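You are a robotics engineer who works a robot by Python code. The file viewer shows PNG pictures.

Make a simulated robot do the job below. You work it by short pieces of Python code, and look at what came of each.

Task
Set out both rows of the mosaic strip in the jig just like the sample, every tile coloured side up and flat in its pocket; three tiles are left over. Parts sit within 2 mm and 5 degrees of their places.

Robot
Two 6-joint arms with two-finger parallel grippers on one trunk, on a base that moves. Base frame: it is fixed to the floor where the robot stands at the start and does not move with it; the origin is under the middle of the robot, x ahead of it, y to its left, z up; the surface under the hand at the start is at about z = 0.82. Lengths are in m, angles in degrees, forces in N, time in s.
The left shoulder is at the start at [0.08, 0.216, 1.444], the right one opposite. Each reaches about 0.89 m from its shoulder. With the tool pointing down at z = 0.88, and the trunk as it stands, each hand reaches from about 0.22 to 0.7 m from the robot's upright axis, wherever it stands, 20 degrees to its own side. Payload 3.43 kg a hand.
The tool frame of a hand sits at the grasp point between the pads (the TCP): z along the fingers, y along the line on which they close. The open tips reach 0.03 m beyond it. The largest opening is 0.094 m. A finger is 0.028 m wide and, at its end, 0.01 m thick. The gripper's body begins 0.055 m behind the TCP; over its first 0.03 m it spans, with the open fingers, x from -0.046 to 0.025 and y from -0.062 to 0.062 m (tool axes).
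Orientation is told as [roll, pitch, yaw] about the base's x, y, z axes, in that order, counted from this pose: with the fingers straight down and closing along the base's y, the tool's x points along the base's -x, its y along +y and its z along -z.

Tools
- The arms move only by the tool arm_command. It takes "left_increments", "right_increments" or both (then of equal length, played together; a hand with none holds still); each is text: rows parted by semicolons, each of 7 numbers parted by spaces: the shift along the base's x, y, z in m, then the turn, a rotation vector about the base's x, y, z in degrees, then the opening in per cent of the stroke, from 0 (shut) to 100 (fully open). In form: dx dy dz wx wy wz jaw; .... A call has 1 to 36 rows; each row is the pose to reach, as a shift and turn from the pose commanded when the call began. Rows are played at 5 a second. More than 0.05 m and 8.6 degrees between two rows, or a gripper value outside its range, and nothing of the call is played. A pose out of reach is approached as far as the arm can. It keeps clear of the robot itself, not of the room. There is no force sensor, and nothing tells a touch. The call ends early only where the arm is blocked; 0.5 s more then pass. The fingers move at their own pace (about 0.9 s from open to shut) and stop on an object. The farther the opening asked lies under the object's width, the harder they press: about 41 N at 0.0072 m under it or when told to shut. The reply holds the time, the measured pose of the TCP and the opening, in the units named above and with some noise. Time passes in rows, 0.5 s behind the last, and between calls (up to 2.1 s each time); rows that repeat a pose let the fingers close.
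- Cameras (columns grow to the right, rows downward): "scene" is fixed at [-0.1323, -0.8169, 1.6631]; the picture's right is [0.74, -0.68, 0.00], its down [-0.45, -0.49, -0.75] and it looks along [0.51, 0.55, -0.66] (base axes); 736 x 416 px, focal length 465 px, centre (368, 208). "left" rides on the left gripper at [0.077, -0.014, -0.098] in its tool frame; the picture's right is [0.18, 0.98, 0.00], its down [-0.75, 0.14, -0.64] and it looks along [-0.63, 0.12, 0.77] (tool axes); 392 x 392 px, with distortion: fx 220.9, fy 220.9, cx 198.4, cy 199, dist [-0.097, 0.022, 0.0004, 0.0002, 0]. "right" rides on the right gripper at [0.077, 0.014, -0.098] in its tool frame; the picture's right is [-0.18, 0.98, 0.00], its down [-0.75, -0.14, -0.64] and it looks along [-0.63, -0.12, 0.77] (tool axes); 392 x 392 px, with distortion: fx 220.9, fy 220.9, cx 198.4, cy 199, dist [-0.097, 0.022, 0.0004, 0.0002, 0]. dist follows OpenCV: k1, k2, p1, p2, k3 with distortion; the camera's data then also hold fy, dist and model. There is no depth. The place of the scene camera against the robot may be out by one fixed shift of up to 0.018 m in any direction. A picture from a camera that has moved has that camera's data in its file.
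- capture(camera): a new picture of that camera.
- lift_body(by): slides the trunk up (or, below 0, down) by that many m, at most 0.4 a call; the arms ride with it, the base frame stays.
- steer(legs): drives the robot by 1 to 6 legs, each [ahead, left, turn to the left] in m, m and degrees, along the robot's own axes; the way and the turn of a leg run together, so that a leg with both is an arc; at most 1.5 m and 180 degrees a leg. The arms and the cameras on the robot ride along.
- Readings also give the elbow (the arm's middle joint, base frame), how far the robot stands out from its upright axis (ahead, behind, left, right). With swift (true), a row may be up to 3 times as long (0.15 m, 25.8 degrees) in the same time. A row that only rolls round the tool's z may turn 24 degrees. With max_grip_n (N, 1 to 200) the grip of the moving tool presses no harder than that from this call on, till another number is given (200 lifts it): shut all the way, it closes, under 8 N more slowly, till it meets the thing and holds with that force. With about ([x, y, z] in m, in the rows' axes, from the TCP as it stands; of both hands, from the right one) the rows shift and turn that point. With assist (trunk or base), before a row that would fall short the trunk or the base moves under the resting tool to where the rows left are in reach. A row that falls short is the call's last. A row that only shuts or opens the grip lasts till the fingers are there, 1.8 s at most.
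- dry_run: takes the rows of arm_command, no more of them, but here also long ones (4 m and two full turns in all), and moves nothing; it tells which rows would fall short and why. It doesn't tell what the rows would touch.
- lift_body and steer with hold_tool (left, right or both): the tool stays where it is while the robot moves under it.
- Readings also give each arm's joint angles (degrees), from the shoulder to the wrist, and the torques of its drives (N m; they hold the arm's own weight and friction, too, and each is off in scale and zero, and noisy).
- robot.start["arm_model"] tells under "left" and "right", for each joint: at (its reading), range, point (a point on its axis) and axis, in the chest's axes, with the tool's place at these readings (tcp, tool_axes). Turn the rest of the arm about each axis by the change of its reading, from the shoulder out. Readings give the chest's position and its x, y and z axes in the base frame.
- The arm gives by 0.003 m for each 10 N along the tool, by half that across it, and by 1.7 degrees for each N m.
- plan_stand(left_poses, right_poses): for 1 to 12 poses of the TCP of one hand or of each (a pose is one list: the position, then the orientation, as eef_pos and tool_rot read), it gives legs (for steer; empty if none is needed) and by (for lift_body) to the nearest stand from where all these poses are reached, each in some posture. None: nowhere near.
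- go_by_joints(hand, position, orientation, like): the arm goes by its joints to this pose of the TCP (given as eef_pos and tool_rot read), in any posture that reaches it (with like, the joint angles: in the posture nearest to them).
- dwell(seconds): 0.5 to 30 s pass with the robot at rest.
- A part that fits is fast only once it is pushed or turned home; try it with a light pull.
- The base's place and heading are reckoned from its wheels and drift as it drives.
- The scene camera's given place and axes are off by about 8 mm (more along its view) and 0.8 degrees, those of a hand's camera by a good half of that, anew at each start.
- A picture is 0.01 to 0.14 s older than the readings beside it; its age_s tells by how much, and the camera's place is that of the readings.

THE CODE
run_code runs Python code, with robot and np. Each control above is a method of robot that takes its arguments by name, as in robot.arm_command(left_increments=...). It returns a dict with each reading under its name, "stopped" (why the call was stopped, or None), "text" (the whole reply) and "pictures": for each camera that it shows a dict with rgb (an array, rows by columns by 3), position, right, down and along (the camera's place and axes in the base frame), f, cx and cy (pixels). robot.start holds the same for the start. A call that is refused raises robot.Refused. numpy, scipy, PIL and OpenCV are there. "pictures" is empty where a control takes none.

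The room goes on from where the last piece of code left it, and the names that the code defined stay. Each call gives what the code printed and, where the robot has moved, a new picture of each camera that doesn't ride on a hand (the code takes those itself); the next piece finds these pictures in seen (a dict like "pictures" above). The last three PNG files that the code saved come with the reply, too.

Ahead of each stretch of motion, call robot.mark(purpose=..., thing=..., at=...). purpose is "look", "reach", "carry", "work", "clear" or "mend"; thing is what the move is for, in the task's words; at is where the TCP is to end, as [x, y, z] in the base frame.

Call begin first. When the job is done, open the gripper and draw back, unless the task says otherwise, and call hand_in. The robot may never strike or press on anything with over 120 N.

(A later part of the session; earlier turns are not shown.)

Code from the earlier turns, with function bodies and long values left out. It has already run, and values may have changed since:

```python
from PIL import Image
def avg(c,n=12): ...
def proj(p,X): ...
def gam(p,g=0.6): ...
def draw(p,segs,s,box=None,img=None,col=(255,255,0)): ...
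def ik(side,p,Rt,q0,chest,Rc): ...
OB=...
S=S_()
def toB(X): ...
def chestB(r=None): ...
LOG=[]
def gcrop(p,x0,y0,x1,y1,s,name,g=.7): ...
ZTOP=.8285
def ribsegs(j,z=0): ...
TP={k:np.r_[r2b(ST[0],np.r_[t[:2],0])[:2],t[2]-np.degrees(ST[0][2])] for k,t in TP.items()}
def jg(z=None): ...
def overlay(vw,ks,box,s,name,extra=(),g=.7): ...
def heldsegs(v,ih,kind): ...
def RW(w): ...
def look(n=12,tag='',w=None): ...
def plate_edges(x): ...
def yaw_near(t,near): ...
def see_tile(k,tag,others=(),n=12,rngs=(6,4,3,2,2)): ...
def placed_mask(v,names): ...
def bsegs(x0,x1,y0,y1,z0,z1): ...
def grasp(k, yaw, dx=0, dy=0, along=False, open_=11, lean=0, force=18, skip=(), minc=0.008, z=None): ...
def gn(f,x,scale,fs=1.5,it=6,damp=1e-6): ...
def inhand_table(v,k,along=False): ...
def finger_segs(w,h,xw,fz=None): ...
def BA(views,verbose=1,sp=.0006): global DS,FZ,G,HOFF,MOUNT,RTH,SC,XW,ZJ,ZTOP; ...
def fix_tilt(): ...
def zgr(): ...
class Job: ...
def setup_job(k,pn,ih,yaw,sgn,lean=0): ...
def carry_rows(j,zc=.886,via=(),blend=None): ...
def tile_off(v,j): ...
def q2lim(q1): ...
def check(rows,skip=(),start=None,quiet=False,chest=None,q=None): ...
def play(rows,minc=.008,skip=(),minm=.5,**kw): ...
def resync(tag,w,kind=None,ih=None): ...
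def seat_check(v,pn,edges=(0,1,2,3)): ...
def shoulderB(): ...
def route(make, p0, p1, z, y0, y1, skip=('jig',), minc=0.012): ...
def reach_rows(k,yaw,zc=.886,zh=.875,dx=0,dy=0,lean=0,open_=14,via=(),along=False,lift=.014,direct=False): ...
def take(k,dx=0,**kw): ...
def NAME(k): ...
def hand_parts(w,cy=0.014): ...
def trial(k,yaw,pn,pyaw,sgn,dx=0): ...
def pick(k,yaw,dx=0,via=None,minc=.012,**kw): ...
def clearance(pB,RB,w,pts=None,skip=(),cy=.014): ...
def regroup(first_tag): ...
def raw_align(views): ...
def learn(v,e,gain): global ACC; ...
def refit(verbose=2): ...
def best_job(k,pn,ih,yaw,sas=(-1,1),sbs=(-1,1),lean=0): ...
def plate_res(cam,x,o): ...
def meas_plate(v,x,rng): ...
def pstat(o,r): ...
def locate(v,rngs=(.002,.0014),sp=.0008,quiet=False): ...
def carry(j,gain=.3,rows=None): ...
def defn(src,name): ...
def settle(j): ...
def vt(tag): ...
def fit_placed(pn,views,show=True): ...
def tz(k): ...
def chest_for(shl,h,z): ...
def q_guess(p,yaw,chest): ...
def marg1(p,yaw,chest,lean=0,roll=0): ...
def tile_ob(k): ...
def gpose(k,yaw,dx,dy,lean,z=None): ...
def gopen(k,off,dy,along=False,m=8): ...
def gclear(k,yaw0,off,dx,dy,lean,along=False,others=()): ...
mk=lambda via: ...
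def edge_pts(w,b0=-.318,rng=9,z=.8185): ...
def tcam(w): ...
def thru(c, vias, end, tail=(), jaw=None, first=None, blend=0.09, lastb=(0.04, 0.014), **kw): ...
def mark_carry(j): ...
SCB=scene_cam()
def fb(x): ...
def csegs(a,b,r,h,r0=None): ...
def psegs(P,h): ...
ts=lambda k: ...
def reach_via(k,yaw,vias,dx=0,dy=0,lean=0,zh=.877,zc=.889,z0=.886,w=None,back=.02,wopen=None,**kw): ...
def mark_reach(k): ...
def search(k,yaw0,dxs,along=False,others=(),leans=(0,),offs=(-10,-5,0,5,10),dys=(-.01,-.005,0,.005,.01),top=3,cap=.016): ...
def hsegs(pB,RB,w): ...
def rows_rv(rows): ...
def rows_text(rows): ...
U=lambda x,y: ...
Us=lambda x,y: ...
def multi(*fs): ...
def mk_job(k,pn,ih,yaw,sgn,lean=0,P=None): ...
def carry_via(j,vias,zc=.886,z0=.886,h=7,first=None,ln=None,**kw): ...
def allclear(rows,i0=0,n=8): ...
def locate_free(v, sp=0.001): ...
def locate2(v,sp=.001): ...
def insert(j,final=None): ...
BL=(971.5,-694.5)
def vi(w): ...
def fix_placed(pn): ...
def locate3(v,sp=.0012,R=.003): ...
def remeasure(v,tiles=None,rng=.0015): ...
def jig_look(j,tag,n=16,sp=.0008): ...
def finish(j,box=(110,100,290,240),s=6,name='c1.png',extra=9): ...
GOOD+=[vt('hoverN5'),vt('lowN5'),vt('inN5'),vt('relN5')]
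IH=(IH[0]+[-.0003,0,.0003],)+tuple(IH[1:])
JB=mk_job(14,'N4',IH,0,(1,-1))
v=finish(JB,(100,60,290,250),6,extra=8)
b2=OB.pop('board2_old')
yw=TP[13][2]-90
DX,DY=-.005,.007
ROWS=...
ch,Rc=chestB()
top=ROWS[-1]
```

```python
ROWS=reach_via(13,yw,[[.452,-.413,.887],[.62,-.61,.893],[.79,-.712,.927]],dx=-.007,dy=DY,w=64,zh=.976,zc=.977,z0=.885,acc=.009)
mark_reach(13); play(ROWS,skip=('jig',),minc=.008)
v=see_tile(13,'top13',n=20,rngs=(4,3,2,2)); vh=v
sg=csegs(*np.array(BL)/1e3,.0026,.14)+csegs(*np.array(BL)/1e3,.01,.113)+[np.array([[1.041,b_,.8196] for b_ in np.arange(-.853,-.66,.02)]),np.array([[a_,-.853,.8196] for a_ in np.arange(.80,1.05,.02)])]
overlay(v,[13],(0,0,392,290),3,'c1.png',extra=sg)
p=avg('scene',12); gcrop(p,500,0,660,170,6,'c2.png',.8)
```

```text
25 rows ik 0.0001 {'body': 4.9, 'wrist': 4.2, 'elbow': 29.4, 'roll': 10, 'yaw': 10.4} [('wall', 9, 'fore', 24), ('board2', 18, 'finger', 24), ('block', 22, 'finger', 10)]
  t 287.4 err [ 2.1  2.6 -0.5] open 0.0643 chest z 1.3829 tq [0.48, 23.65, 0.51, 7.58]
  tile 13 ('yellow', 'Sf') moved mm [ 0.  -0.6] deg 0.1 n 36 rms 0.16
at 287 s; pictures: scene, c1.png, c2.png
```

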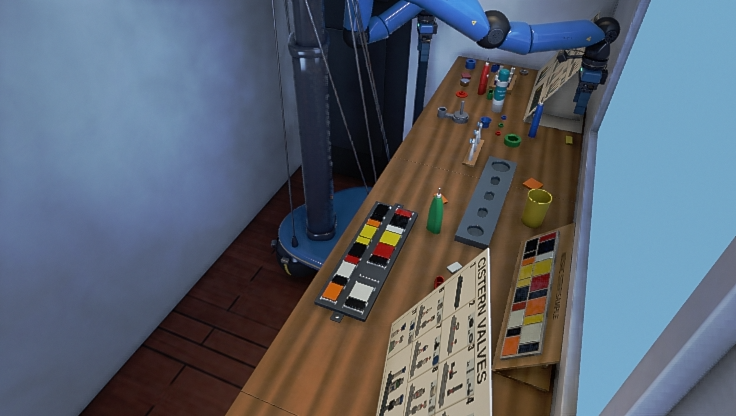

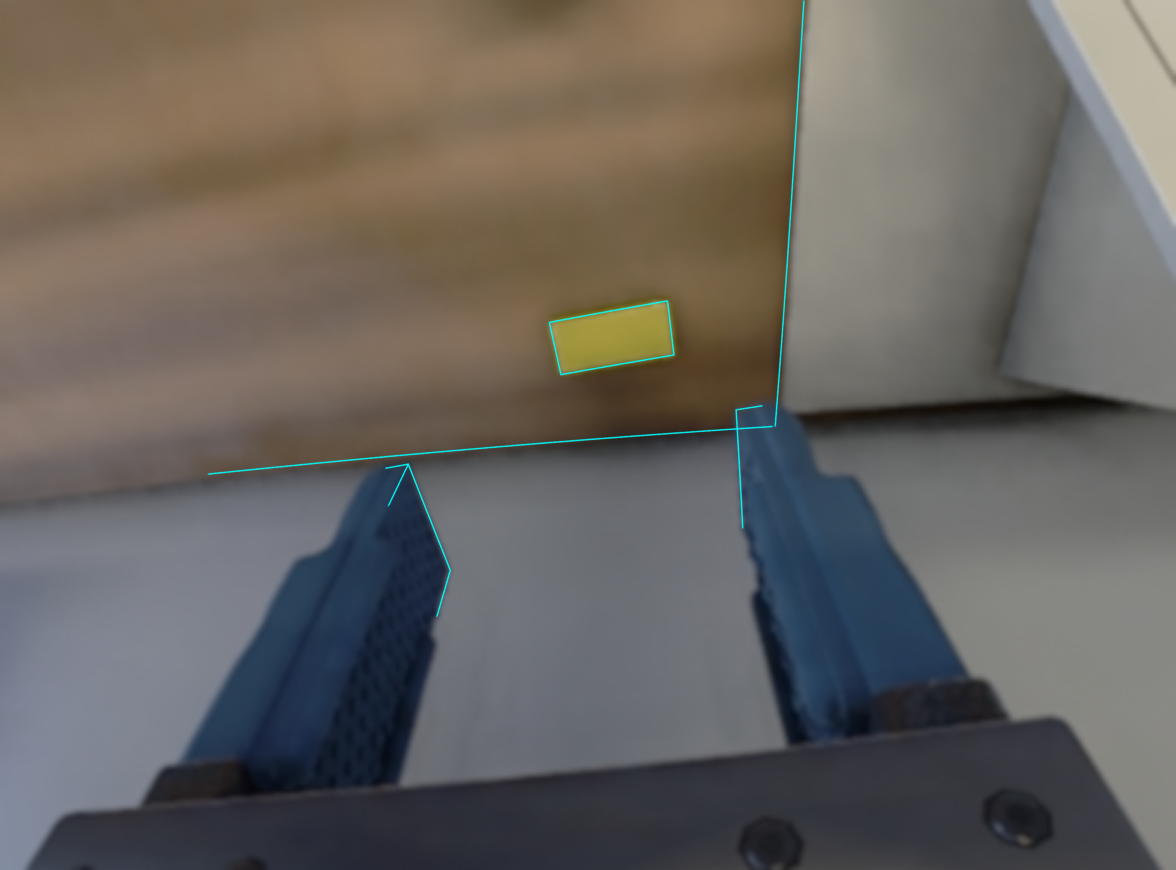

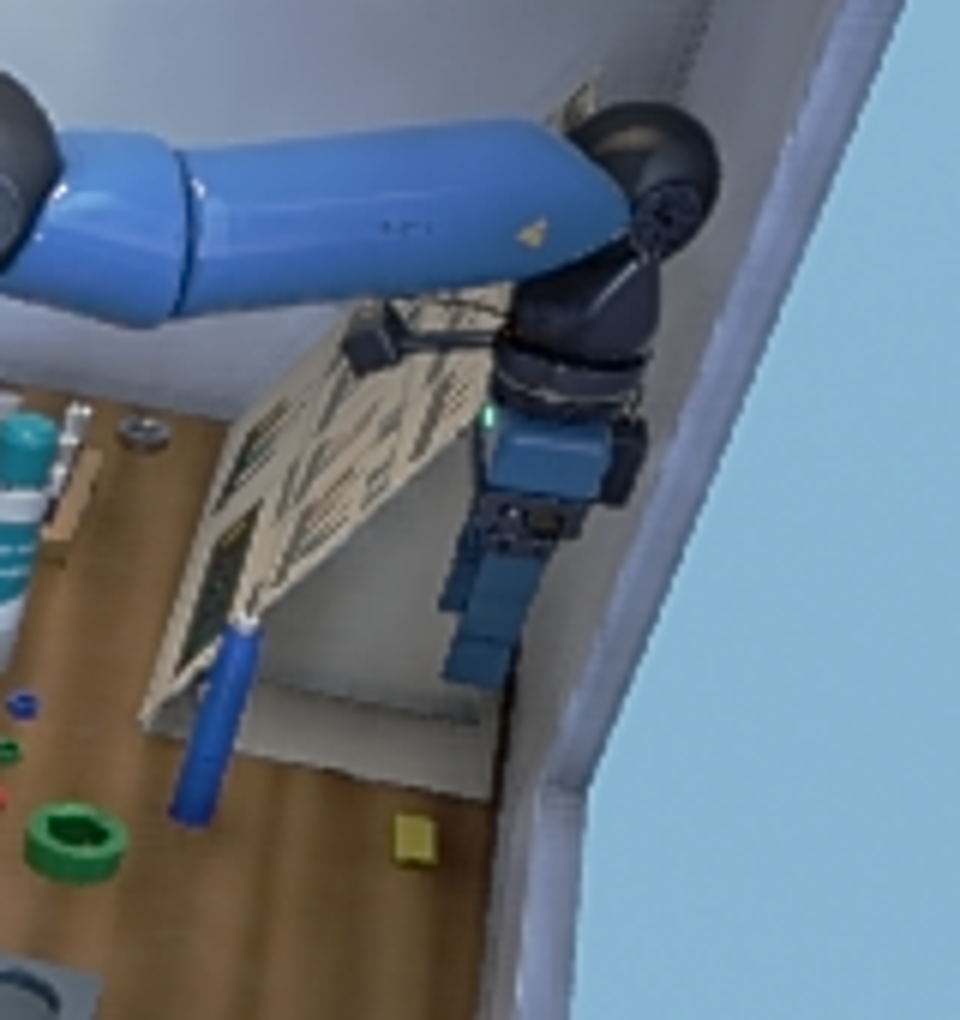

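```python
pB=S.cmd[:3]; R_=RW(S.cmd); off_=proj(SCB,np.r_[TP[13][:2],ZTOP])-(np.array([415,835])/6+[500,0]-.42); print(off_)
SC2=dict(SCB); SC2['cx']=SCB['cx']-off_[0]; SC2['cy']=SCB['cy']-off_[1]
sg=hsegs(pB,R_,.064)+[np.array([[BL[0]/1e3,BL[1]/1e3,z_] for z_ in(.82,.96,1.12)]),np.array([[.975,-.863,z_] for z_ in(.82,1.25)])]
Image.fromarray(draw(SC2,sg,9,(520,20,630,150),gam(p,.75),(0,255,255))).save('c1.png')
```

```text
[0.1246 0.0494]
at 287 s; pictures: c1.png
```

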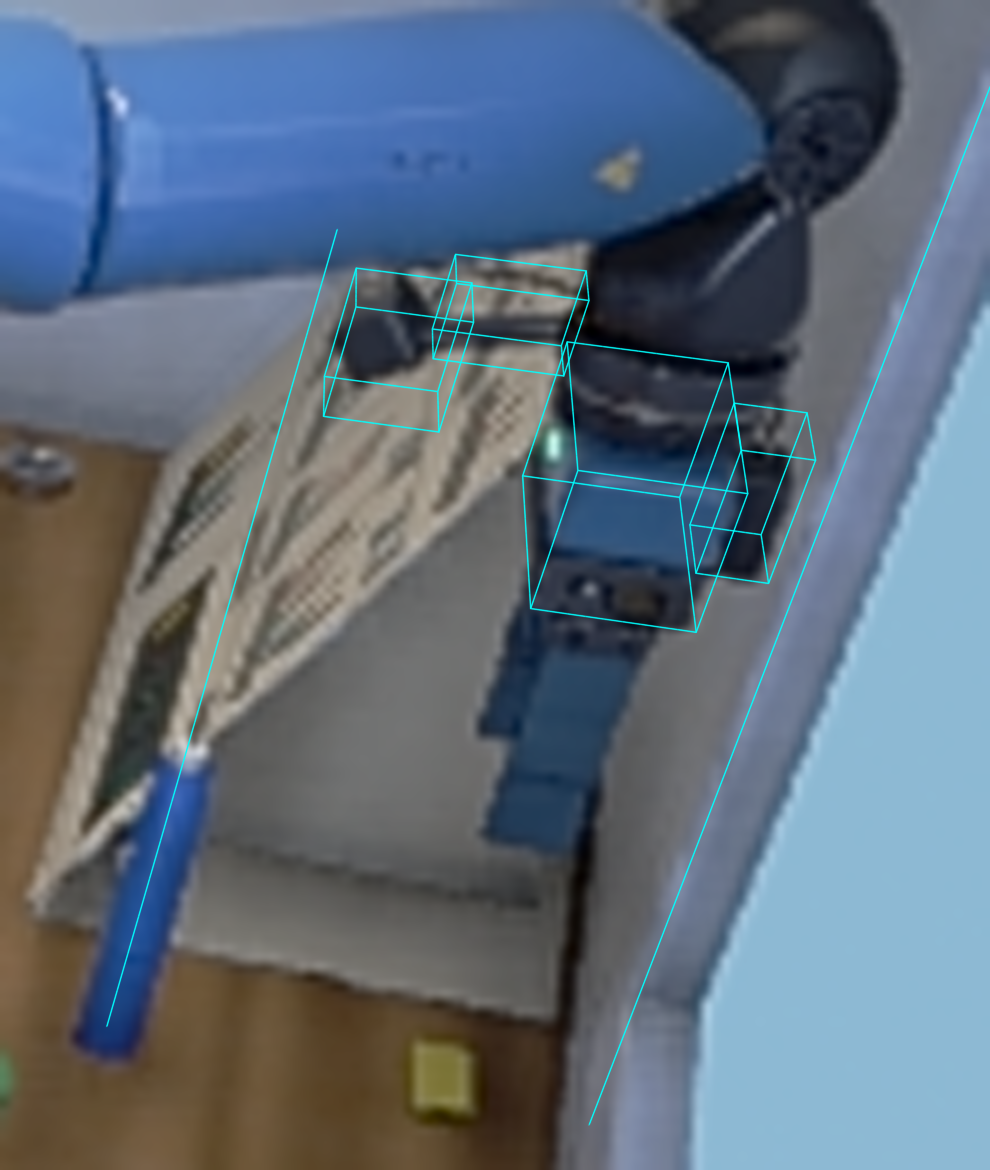

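```python
def body(by):
    z0=S.r['chest position'][2]; r=robot.lift_body(by=by); S.r=r; S.cmd=S.cmd.copy(); S.cmd[2]+=by
    LOG.append((S.cmd.copy(),{k:v_ for k,v_ in r.items() if k!='pictures'}))
    print('  body t',r['clock'],r['stopped'],'chest dz %.4f'%(r['chest position'][2]-z0),'err',((toB(r['right_eef_pos'])-S.cmd[:3])*1e3).round(1),r['right_joint angles'],r['chest axes'][2],'left',r['left_eef_pos'])
    return r
r=body(-.10)
v=see_tile(13,'hover13',n=16,rngs=(4,3,2,2)); vh=v
print(((toB(v['tp'])-S.cmd[:3])*1e3).round(1))
overlay(v,[13],(0,0,392,290),3,'c1.png')
p=avg('scene',12); gcrop(p,510,40,630,170,7,'c2.png',.8)
```

```text
body t 289.2 None chest dz -0.0976 err [2.  3.3 0.9] [-2.5, 51.7, 0.0, 43.7, 0.1, -95.0, 21.7] [0.0, 0.0, 1.0] left [1.2555, 0.3635, 0.8134]
  tile 13 ('yellow', 'Sf') moved mm [ 0.2 -0.5] deg -0.5 n 45 rms 0.41
[ 2.   2.4 -0.6]
at 289 s; pictures: scene, c1.png, c2.png
```

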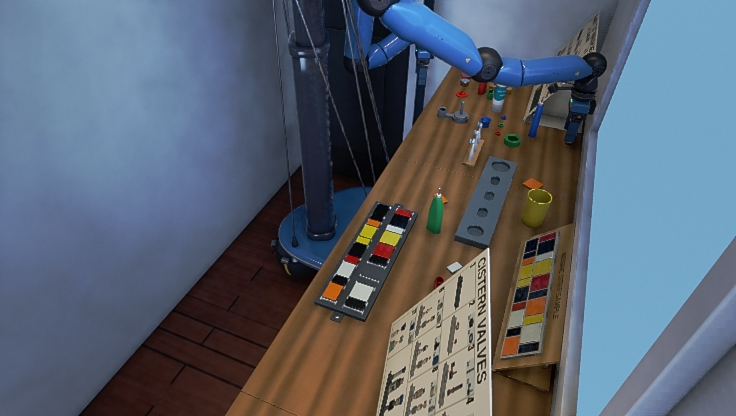

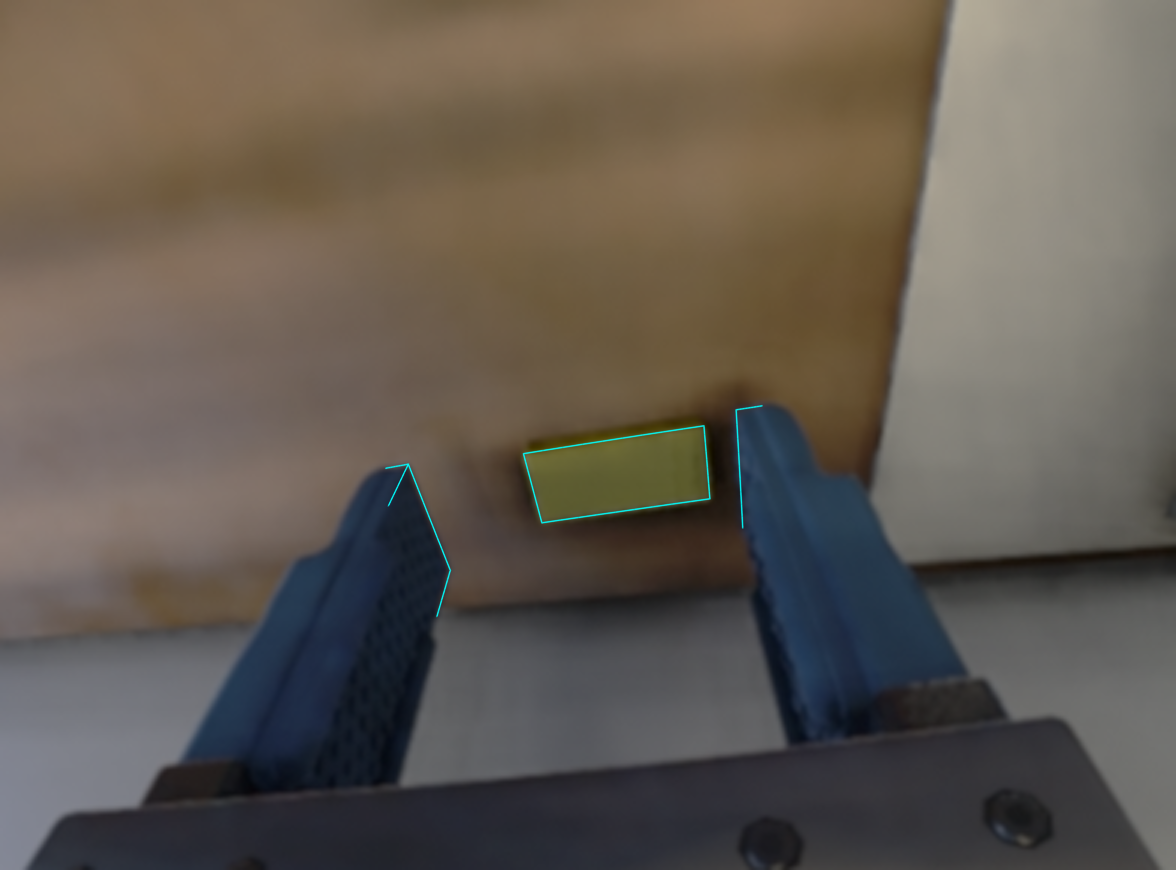

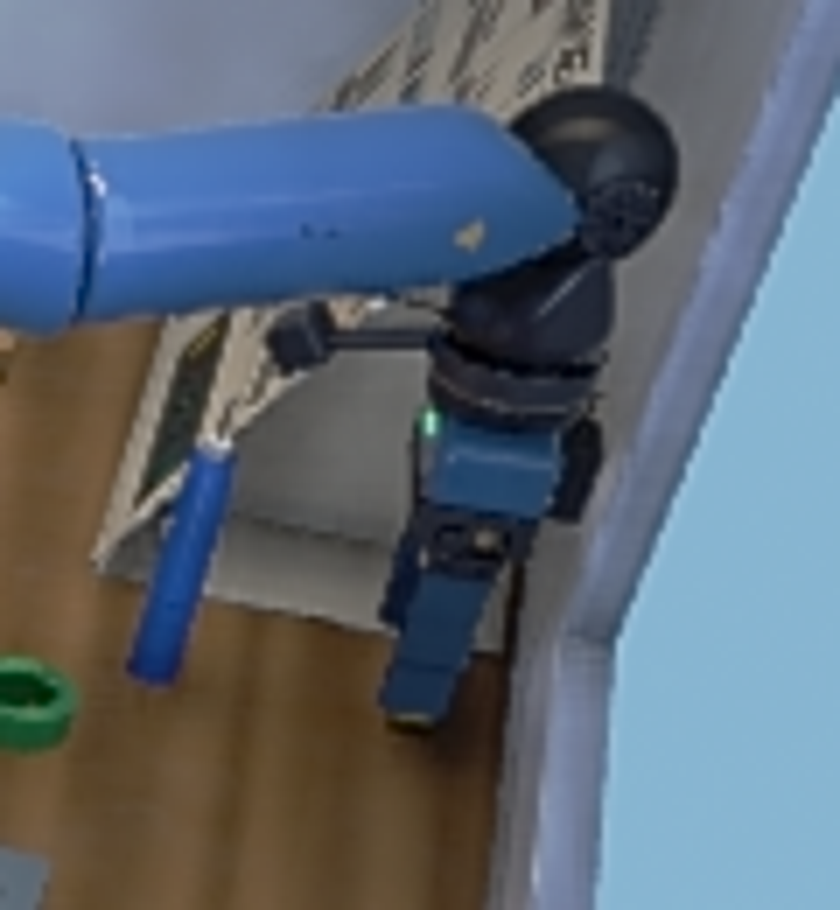

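```python
TP[13][2]=5.1
v,IH=take(13,dx=-.0055,dy=.007,open_=22,minc=.005)
print(((toB(v['tp'])-S.cmd[:3])*1e3).round(1))
overlay(v,[],(100,70,300,260),5,'c1.png',extra=heldsegs(v,IH,'Sf'),g=.55)
p=avg('scene',12); gcrop(p,510,40,630,170,7,'c2.png',.8)
```

```text
3 rows ik 0.0001 {'body': 98.2, 'wrist': 21.8, 'elbow': 21.9, 'roll': 151, 'yaw': 104.8} [('wall', 6, 'fore', 2), ('blue', 9, 'cam', 2), ('bluepin', 9, 'cam', 0)]
  t 290.2 err [ 2.7  1.4 -0.3] open 0.0643 chest z 1.2852 tq [0.27, 23.18, 0.34, 7.63]
  grip t 291.9 stop None open 0.0412 err [3.  0.9 0. ]
  in hand [-6.02  0.   27.  ] (0.21, 25, 0.48, [0.01, -0.51, -0.57])
[ 1.5 -0.2 -1.6]
at 292 s; pictures: scene, c1.png, c2.png
```

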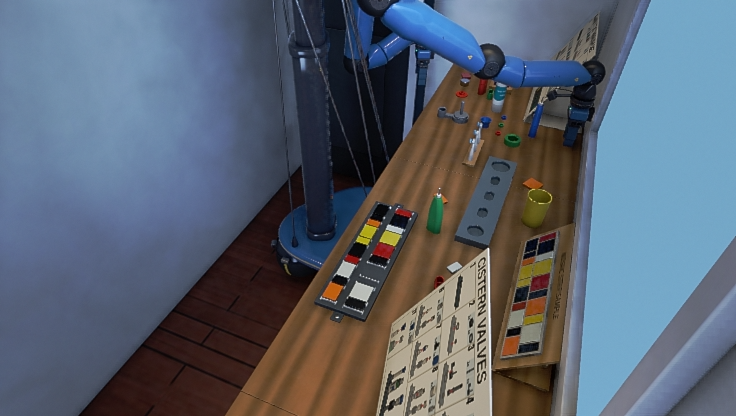

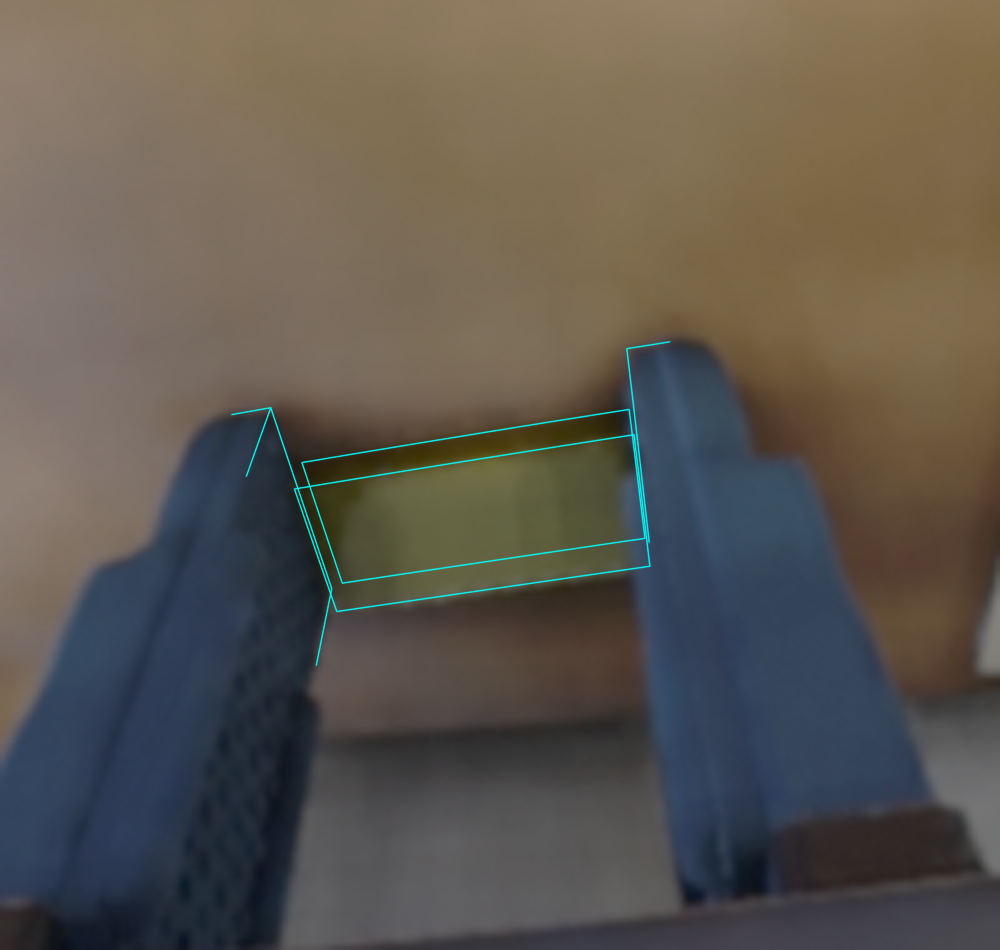

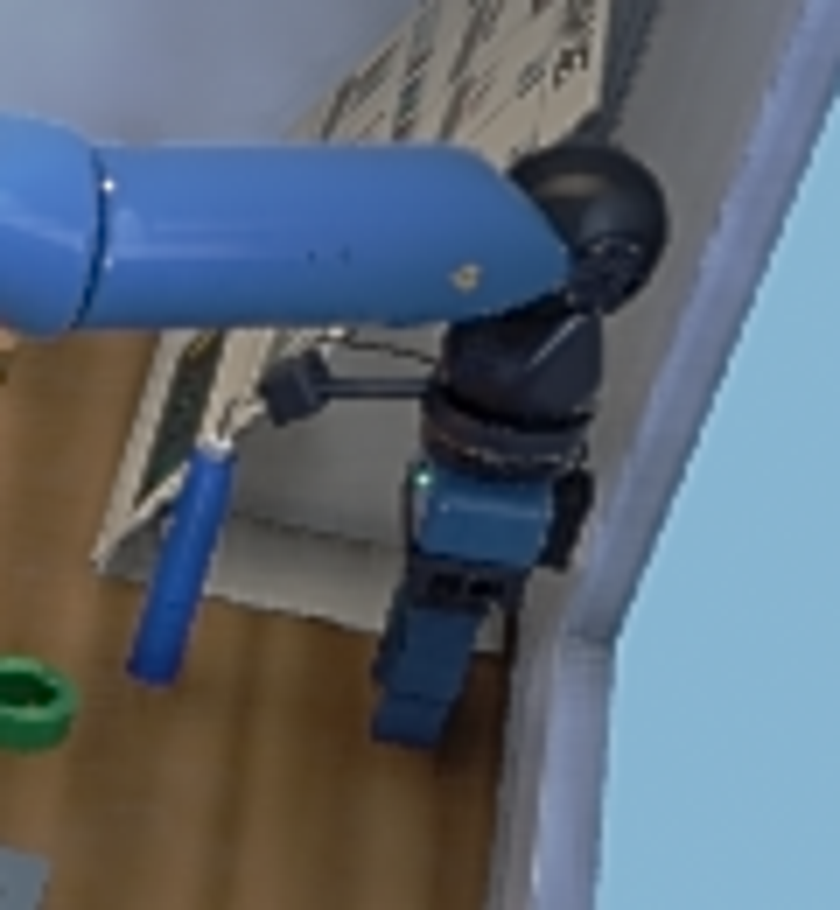

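```python
JB=mk_job(13,'F2',IH,-180,(-1,1)); mark_carry(JB)
r=body(.10)
vv=look(8,'up13'); overlay(vv,[],(100,70,300,260),5,'c1.png',extra=heldsegs(vv,IH,'Sf'),g=.55); print(S.r['right_opening'],S.r['chest position'],((toB(vv['tp'])-S.cmd[:3])*1e3).round(1))
def carry_high(j,vias,h=8):
    c=S.cmd; tg=j.pose(-1,-h,1); u=(tg[:2]-vias[-1][:2])/np.linalg.norm(tg[:2]-vias[-1][:2])
    return thru(c,[np.r_[x,[np.nan,0,0,0][len(x)-3:]] for x in vias],tg,[np.r_[tg[:2]-u*.012,.887,tg[3:]]],0,None)
for sg_ in((-1,1),(-1,-1)):
  JB=mk_job(13,'F2',IH,-180,sg_)
  for vs in([[.88,-.755,.945,-88],[.62,-.61,.894],[.452,-.413,.887]],[[.88,-.755,.945,-88],[.62,-.635,.896],[.31,-.645,.895]],[[.88,-.755,.945,-88],[.62,-.635,.896],[.32,-.635,.895],[.245,-.49,.89]]):
    ROWS=carry_high(JB,vs); check(ROWS,('jig',)); allclear(ROWS,2,6)
```

```text
body t 293.7 None chest dz 0.0986 err [ 2.6  2.2 -0.5] [-2.5, 53.2, 0.0, 36.4, 0.1, -89.3, 21.6] [0.0003, -0.0003, 1.0] left [1.256, 0.3637, 0.9119]
0.0412 [0.8126, 0.2944, 1.3839] [ 1.5  1.2 -2.7]
26 rows ik 0.0001 {'body': 4.8, 'wrist': 4.0, 'elbow': 25.3, 'roll': 149, 'yaw': 12.0} [('wall', 9, 'fore', 0), ('block', 19, 'tile', 13), ('board2', 22, 'body', 0)]
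    [('block', 19, 'tile', 13), ('jamb', 26, 'fore', 2), ('wall', 29, 'fore', 2), ('green', 29, 'body', 18), ('sill', 41, 'back', 3), ('greenpin', 42, 'body', 18)]
26 rows ik 0.0000 {'body': 23.3, 'wrist': 4.7, 'elbow': 25.3, 'roll': 151, 'yaw': 12.0} [('wall', 9, 'fore', 0), ('rtube', 11, 'tile', 20), ('board2', 22, 'body', 0)]
    [('rtube', 11, 'tile', 20), ('block', 22, 'tile', 17), ('jamb', 25, 'fore', 2), ('wall', 29, 'fore', 2), ('sill', 40, 'back', 3), ('green', 48, 'body', 15)]
26 rows ik 0.0001 {'body': 23.2, 'wrist': 4.7, 'elbow': 25.2, 'roll': 150, 'yaw': 12.0} [('wall', 9, 'fore', 0), ('board2', 22, 'body', 0), ('block', 22, 'tile', 17)]
    [('block', 22, 'tile', 17), ('jamb', 25, 'fore', 2), ('wall', 29, 'fore', 2), ('greenpin', 33, 'cam', 19), ('rtube', 36, 'tile', 20), ('sill', 40, 'back', 3)]
26 rows ik 0.0000 {'body': 4.8, 'wrist': 4.0, 'elbow': 25.3, 'roll': 149, 'yaw': 14.0} [('wall', 9, 'fore', 0), ('block', 19, 'tile', 13), ('board2', 22, 'body', 0)]
    [('block', 19, 'tile', 13), ('jamb', 26, 'fore', 2), ('green', 28, 'body', 18), ('wall', 29, 'fore', 2), ('greenpin', 41, 'body', 18), ('sill', 41, 'back', 3)]
26 rows ik 0.0000 {'body': 23.4, 'wrist': 4.7, 'elbow': 25.3, 'roll': 150, 'yaw': 14.0} [('wall', 9, 'fore', 0), ('rtube', 11, 'tile', 20), ('board2', 22, 'body', 0)]
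    [('rtube', 11, 'tile', 20), ('block', 22, 'tile', 17), ('jamb', 25, 'fore', 2), ('wall', 29, 'fore', 2), ('sill', 40, 'back', 3), ('green', 48, 'body', 15)]
26 rows ik 0.0001 {'body': 23.2, 'wrist': 4.7, 'elbow': 25.2, 'roll': 150, 'yaw': 14.0} [('wall', 9, 'fore', 0), ('board2', 22, 'body', 0), ('block', 22, 'tile', 17)]
    [('block', 22, 'tile', 17), ('jamb', 25, 'fore', 2), ('wall', 29, 'fore', 2), ('greenpin', 34, 'cam', 19), ('rtube', 36, 'tile', 20), ('sill', 40, 'back', 3)]
at 294 s; pictures: scene, c1.png
```

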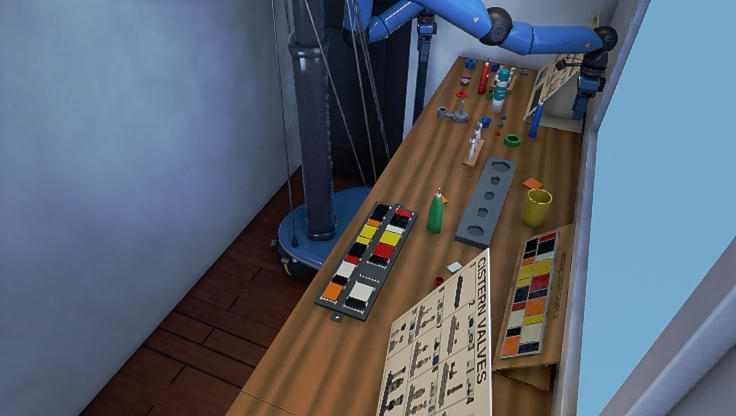

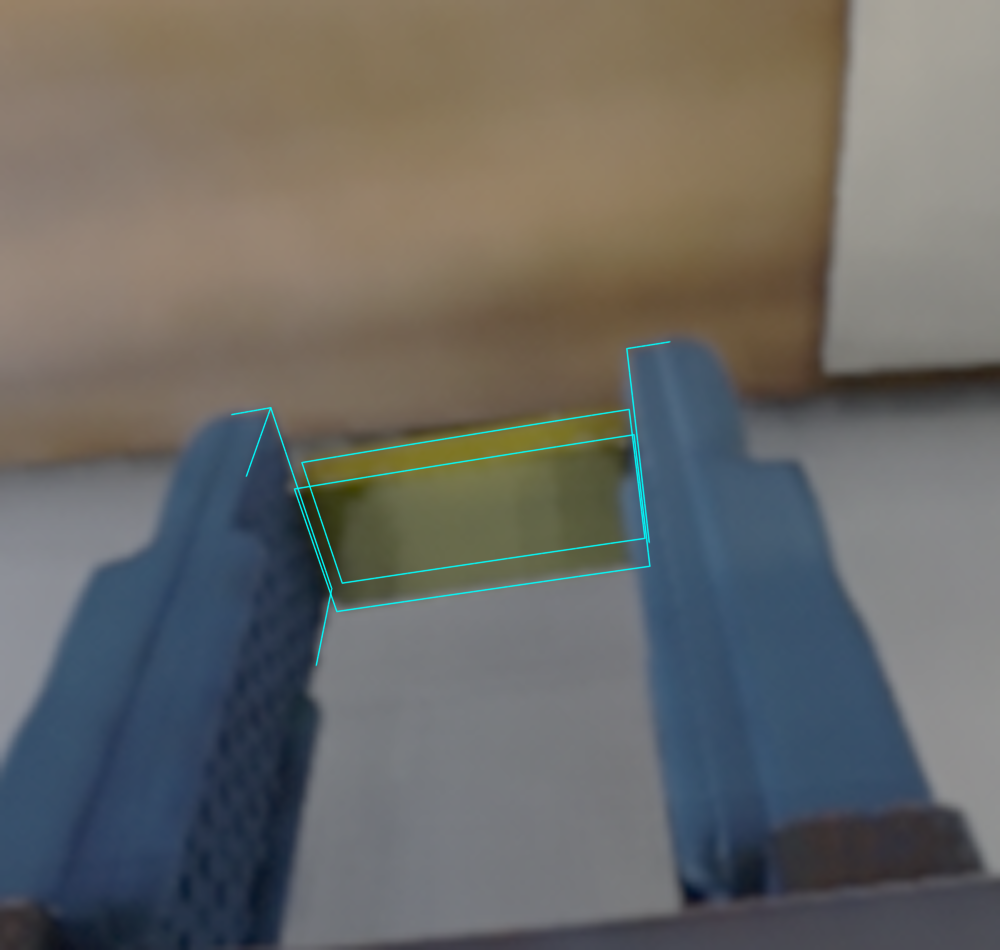

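```python
JB=mk_job(13,'F2',IH,-180,(-1,-1))
ROWS=carry_high(JB,[[.88,-.755,.945,-88],[.62,-.635,.896],[.32,-.635,.895],[.245,-.49,.89]],h=9)
mark_carry(JB); play(ROWS,skip=('jig',))
v,e=jig_look(JB,'hoverF2',sp=.0012); print(tile_off(v,JB).round(2))
overlay(v,['F1','F4','F5','N1','N2','N3','N4'],(20,20,340,280),4,'c1.png',extra=heldsegs(v,IH,'Sf')+ribsegs(jg()),g=.6)
```

```text
26 rows ik 0.0001 {'body': 23.2, 'wrist': 4.7, 'elbow': 25.2, 'roll': 150, 'yaw': 14.0} [('wall', 9, 'fore', 0), ('board2', 22, 'body', 0), ('block', 22, 'tile', 17)]
  t 299.3 err [ 2.5  2.2 -0.8] open 0.0412 chest z 1.3839 tq [-0.51, 20.48, 0.45, 8.12]
  located: n 15 25 rms 0.30 off mm [ 1.92  1.31 -0.97] sd [0.12 0.11 0.22] deg [ 0.04  0.19 -0.27]
   coarse 2 31 {'N2': 17, 'F1': 17, 'N3': 36}
[ 2.07  1.99 10.  ]
at 299 s; pictures: scene, c1.png
```

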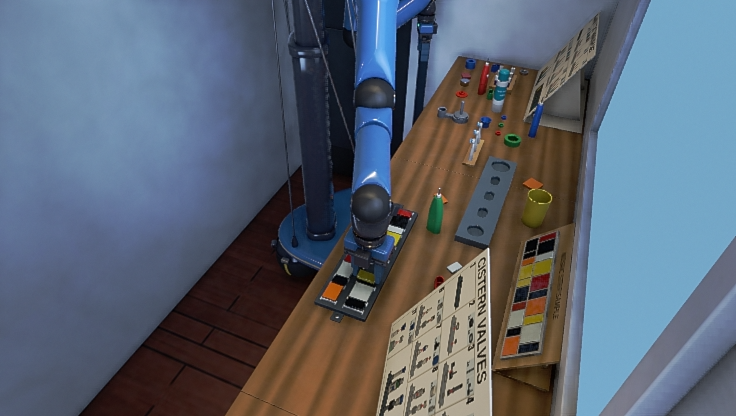

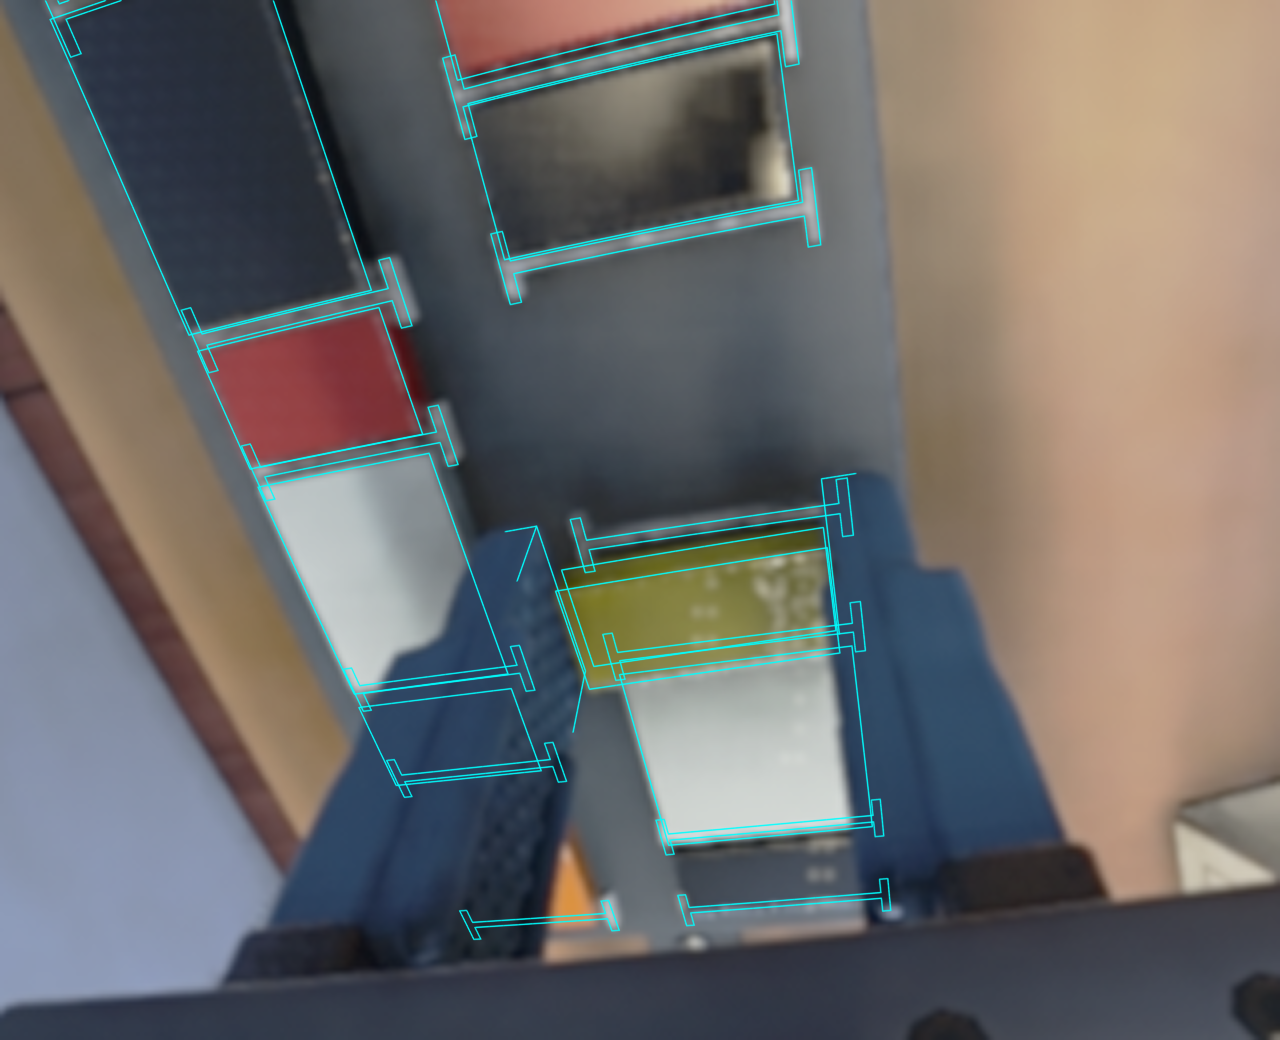

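```python
learn(v,e,.55); JB.corr=np.zeros(3)
play([JB.pose(-1,-5.5,1),JB.pose(-1,-2.7,1)],skip=('jig',),minc=.005)
v,e2=jig_look(JB,'lowF2',sp=.001); print(tile_off(v,JB).round(2))
```

```text
2 rows ik 0.0000 {'body': 52.8, 'wrist': 20.8, 'elbow': 34.2, 'roll': 151, 'yaw': 14.0} [('board1', 68, 'body', 1)]
  t 299.9 err [ 0.8  1.2 -0.1] open 0.0412 chest z 1.3839 tq [0.31, 20.6, 0.62, 8.05]
  located: n 7 24 rms 0.24 off mm [ 0.27 -0.3  -0.58] sd [0.13 0.12 0.22] deg [ 0.02  0.08 -0.22]
   coarse 0 33 {'N2': 19, 'F1': 18, 'N3': 36}
[0.48 0.36 4.08]
at 300 s; pictures: scene
```

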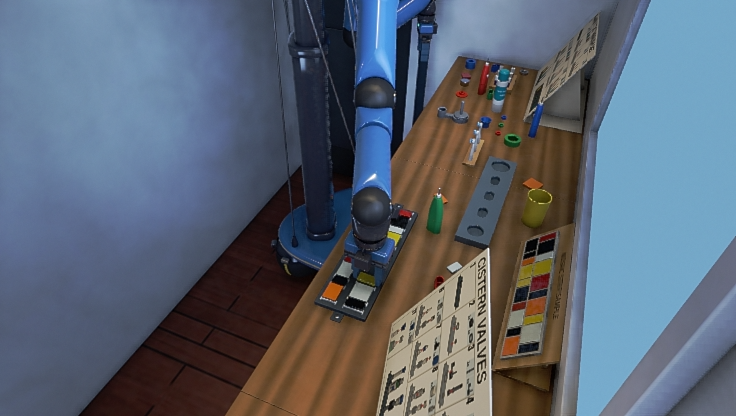

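```python
v=settle(JB)
v=finish(JB,(100,70,290,250),6,extra=8)
for y0 in(TP[16][2]-180,TP[16][2]-90):
    search(16,y0,(-.006,0,.006),top=2)
yw=TP[16][2]-180
for vs in([[.25,-.49,.888],[.32,-.635,.892],[.60,-.66,.892]],[[.452,-.413,.887]]):
    ROWS=reach_via(16,yw,vs,zh=.876,zc=.888,z0=.885); check(ROWS,('jig',)); allclear(ROWS)
```

```text
8 rows ik 0.0000 {'body': 46.8, 'wrist': 22.0, 'elbow': 31.7, 'roll': 151, 'yaw': 13.9} [('board1', 65, 'body', 3)]
  t 301.7 err [1.8 1.2 1.6] open 0.0412 chest z 1.3839 tq [-0.4, 18.79, 0.39, 7.91]
  located: n 3 21 rms 0.20 off mm [-0.2  -0.03  0.83] sd [0.18 0.11 0.2 ] deg [-0.19  0.26 -0.17]
   coarse 0 31 {'N2': 20, 'F1': 17, 'N3': 36}
  tile rel pocket (a,b, underside vs rib top) mm [-0.32 -0.1  -2.79] aimed depth 3.6
  release t 302.5 None 0.0491
  located: n 4 20 rms 0.35 off mm [-0.28 -0.4   0.3 ] sd [0.17 0.1  0.19] deg [-0.11  0.24 -0.16]
   coarse 0 34 {'N2': 19, 'F1': 36, 'N3': 36}
  seat: edge residual px (model outside +) {'-a': (-0.03, 9), '-b': (-0.71, 9), '+a': (-0.95, 9)}
  T16 yaw0 -119 off 0 dx 0 dy 0 lean 0 [('block', 'finger', 26), ('sill', 'back', 57), ('sill', 'body', 61)]
  T16 yaw0 -119 off 0 dx -6 dy 0 lean 0 [('block', 'finger', 21), ('sill', 'back', 63), ('sill', 'body', 66)]
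  T16 yaw0 -29 off 0 dx 6 dy 0 lean 0 [('block', 'finger', 16), ('sill', 'body', 48), ('sill', 'finger', 60)]
  T16 yaw0 -29 off 0 dx 6 dy 5 lean 0 [('block', 'finger', 16), ('sill', 'body', 44), ('sill', 'finger', 51)]
19 rows ik 0.0000 {'body': 26.7, 'wrist': 8.4, 'elbow': 45.0, 'roll': 143, 'yaw': 13.9} [('block', 17, 'finger', 16), ('cup', 28, 'finger', 12), ('greenpin', 31, 'cam', 6)]
    [('block', 17, 'finger', 16), ('cup', 28, 'finger', 12), ('greenpin', 31, 'cam', 6), ('rtube', 42, 'finger', 4), ('green', 43, 'cam', 5), ('sill', 57, 'back', 18), ('sample', 60, 'finger', 11), ('board1', 71, 'body', 0)]
20 rows ik 0.0000 {'body': 5.3, 'wrist': 5.2, 'elbow': 45.0, 'roll': 143, 'yaw': 13.9} [('block', 16, 'finger', 18), ('green', 29, 'body', 7), ('greenpin', 42, 'body', 7)]
    [('block', 16, 'finger', 18), ('green', 29, 'body', 7), ('greenpin', 42, 'body', 7), ('sill', 57, 'back', 19), ('cup', 67, 'back', 16), ('board1', 71, 'body', 0), ('wall', 78, 'fore', 19), ('heads', 87, 'cam', 14)]
at 303 s; pictures: scene, c1.png
```

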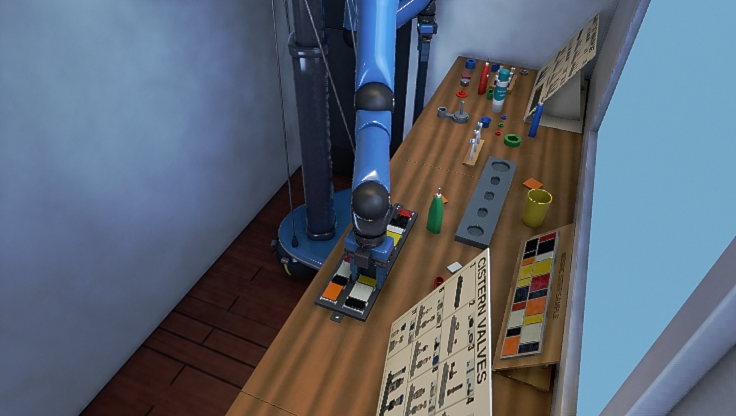

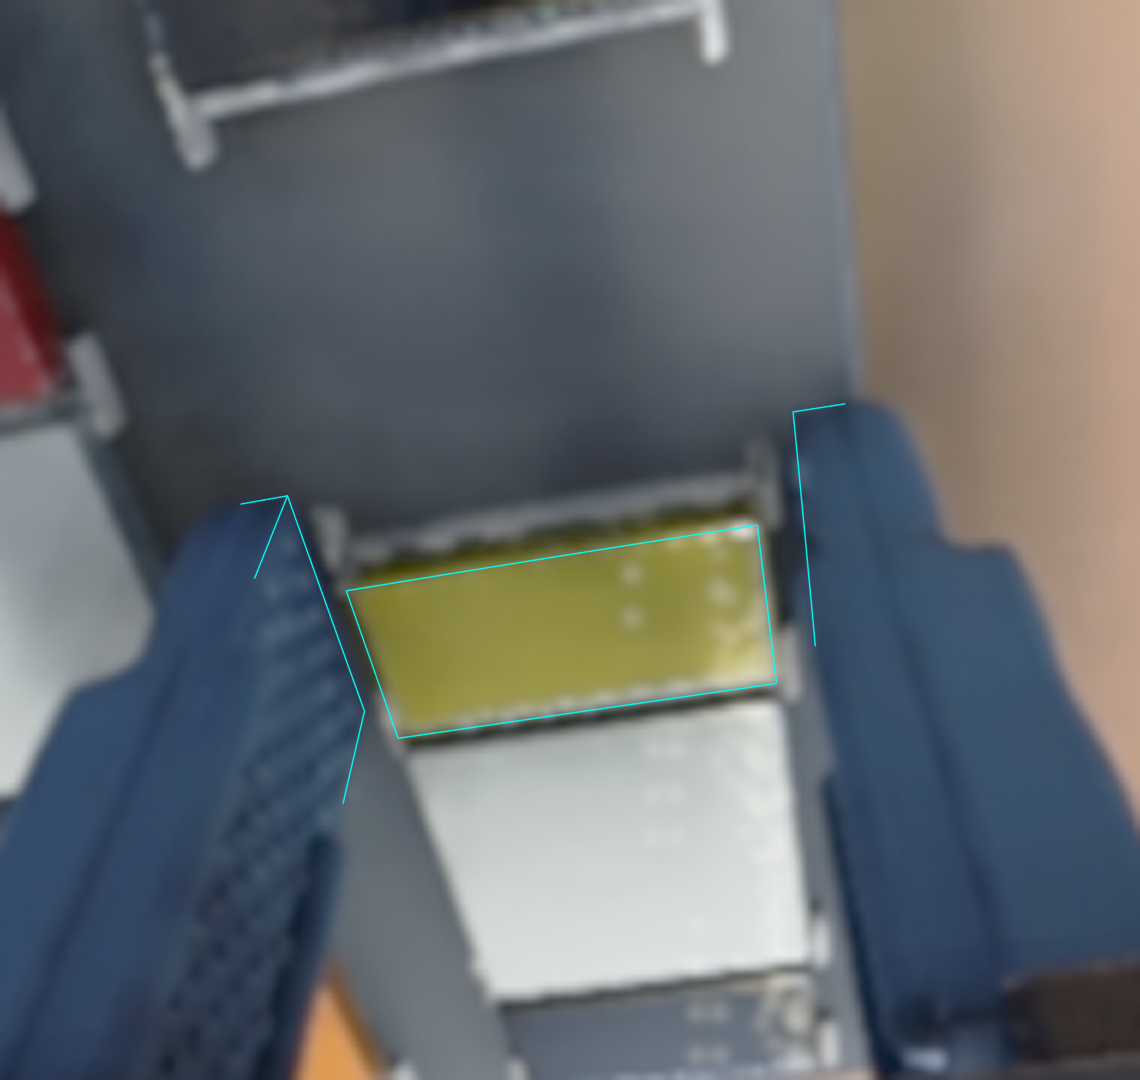

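```python
ROWS=reach_via(16,yw,[[.25,-.49,.888],[.32,-.632,.892],[.60,-.655,.892]],zh=.876,zc=.888,z0=.885)
mark_reach(16); play(ROWS,skip=('jig',),minc=.014)
TP[16][2]=yw+90
v=see_tile(16,'hover16',n=12); vh=v
overlay(v,[16],(0,0,392,290),3,'c1.png')
```

```text
19 rows ik 0.0000 {'body': 26.0, 'wrist': 8.1, 'elbow': 45.0, 'roll': 143, 'yaw': 13.9} [('block', 17, 'finger', 16), ('greenpin', 30, 'cam', 6), ('cup', 32, 'finger', 12)]
  t 306.8 err [-0.9  1.8  1.7] open 0.0531 chest z 1.3839 tq [0.34, 16.12, 0.32, 7.7]
  tile 16 ('orange', 'Bf') moved mm [1.5 0.6] deg 2.7 n 45 rms 0.23
at 307 s; pictures: scene, c1.png
```

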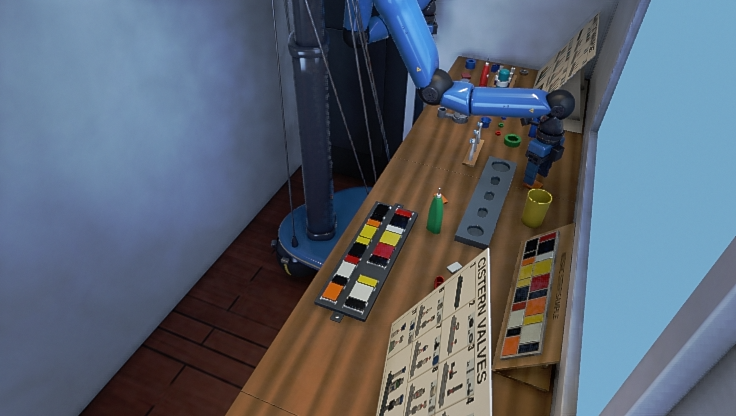

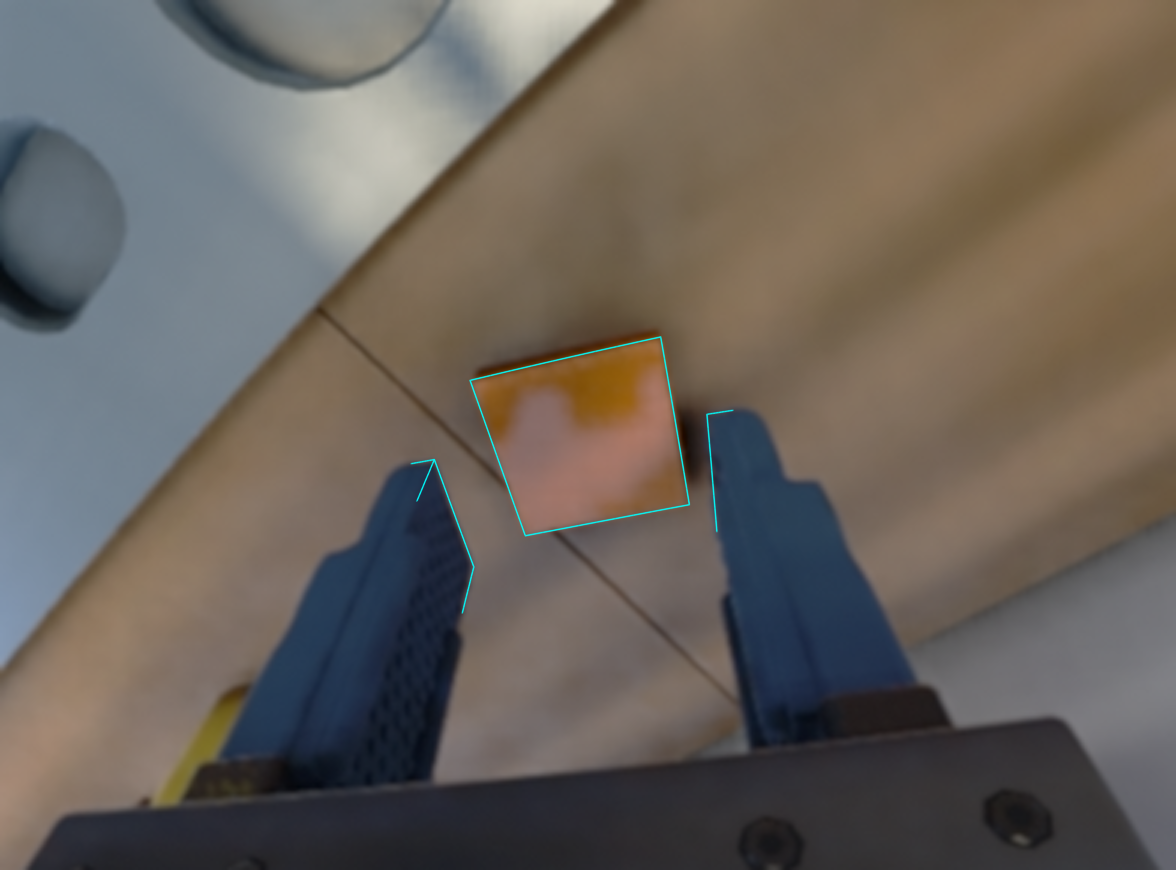

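```python
GOOD+=[vt('hoverF2'),vt('lowF2'),vt('inF2'),vt('relF2')]; fix_placed('F2'); print()
v,IH=take(16,z=zgr()-.0004)
JB=best_job(16,'F3',IH,-180,sas=(1,))
ROWS=carry_via(JB,[[.60,-.652,.895],[.32,-.632,.895],[.255,-.50,.89]],z0=.894); e_,c_,_=check(ROWS,('jig',)); allclear(ROWS); assert c_>.014
v=carry(JB,.25,rows=ROWS); print(tile_off(v,JB).round(2))
overlay(v,['F1','F2','F4','F5','N2','N3','N4','N5'],(20,20,340,280),4,'c1.png',extra=heldsegs(v,IH,'Bf')+ribsegs(jg()),g=.6)
```

```text
F2 yellow [ 0.34 -0.34 -0.21] 1 rms 0.41 | 
3 rows ik 0.0001 {'body': 46.2, 'wrist': 16.1, 'elbow': 60.5, 'roll': 143, 'yaw': 83.3} [('block', 25, 'finger', 0), ('sill', 57, 'back', 0)]
  t 307.8 err [ 1.8  1.  -0.4] open 0.0531 chest z 1.3839 tq [-0.82, 16.82, 0.38, 8.25]
  grip t 309.1 stop None open 0.0414 err [0.8 2.  0.8]
  in hand [-0.48  0.   26.6 ] (0.42, 27, 0.19, [0.15, -0.16, -0.02])
  corner (1, -1) 15.0
19 rows ik 0.0000 {'body': 25.7, 'wrist': 7.5, 'elbow': 57.1, 'roll': 145, 'yaw': 16.5} [('block', 17, 'tile', 2), ('greenpin', 32, 'cam', 13), ('rtube', 38, 'tile', 14)]
    [('block', 17, 'tile', 2), ('greenpin', 32, 'cam', 13), ('rtube', 38, 'tile', 14), ('cup', 39, 'finger', 6), ('green', 44, 'body', 9), ('sill', 58, 'back', 0), ('sample', 67, 'tile', 7), ('wall', 79, 'back', 0)]
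19 rows ik 0.0000 {'body': 25.7, 'wrist': 7.5, 'elbow': 57.1, 'roll': 145, 'yaw': 16.5} [('block', 17, 'tile', 2), ('greenpin', 32, 'cam', 13), ('rtube', 38, 'tile', 14)]
  t 313.3 err [2.7 1.9 1.1] open 0.0414 chest z 1.3839 tq [-0.16, 18.22, 0.91, 7.73]
  located: n 6 23 rms 0.33 off mm [0.47 1.01 0.61] sd [0.18 0.12 0.22] deg [-0.02  0.01 -0.4 ]
   coarse 0 23 {'N3': 23, 'F5': 25, 'F2': 11}
[-0.17  1.66  9.59]
at 313 s; pictures: scene, c1.png
```

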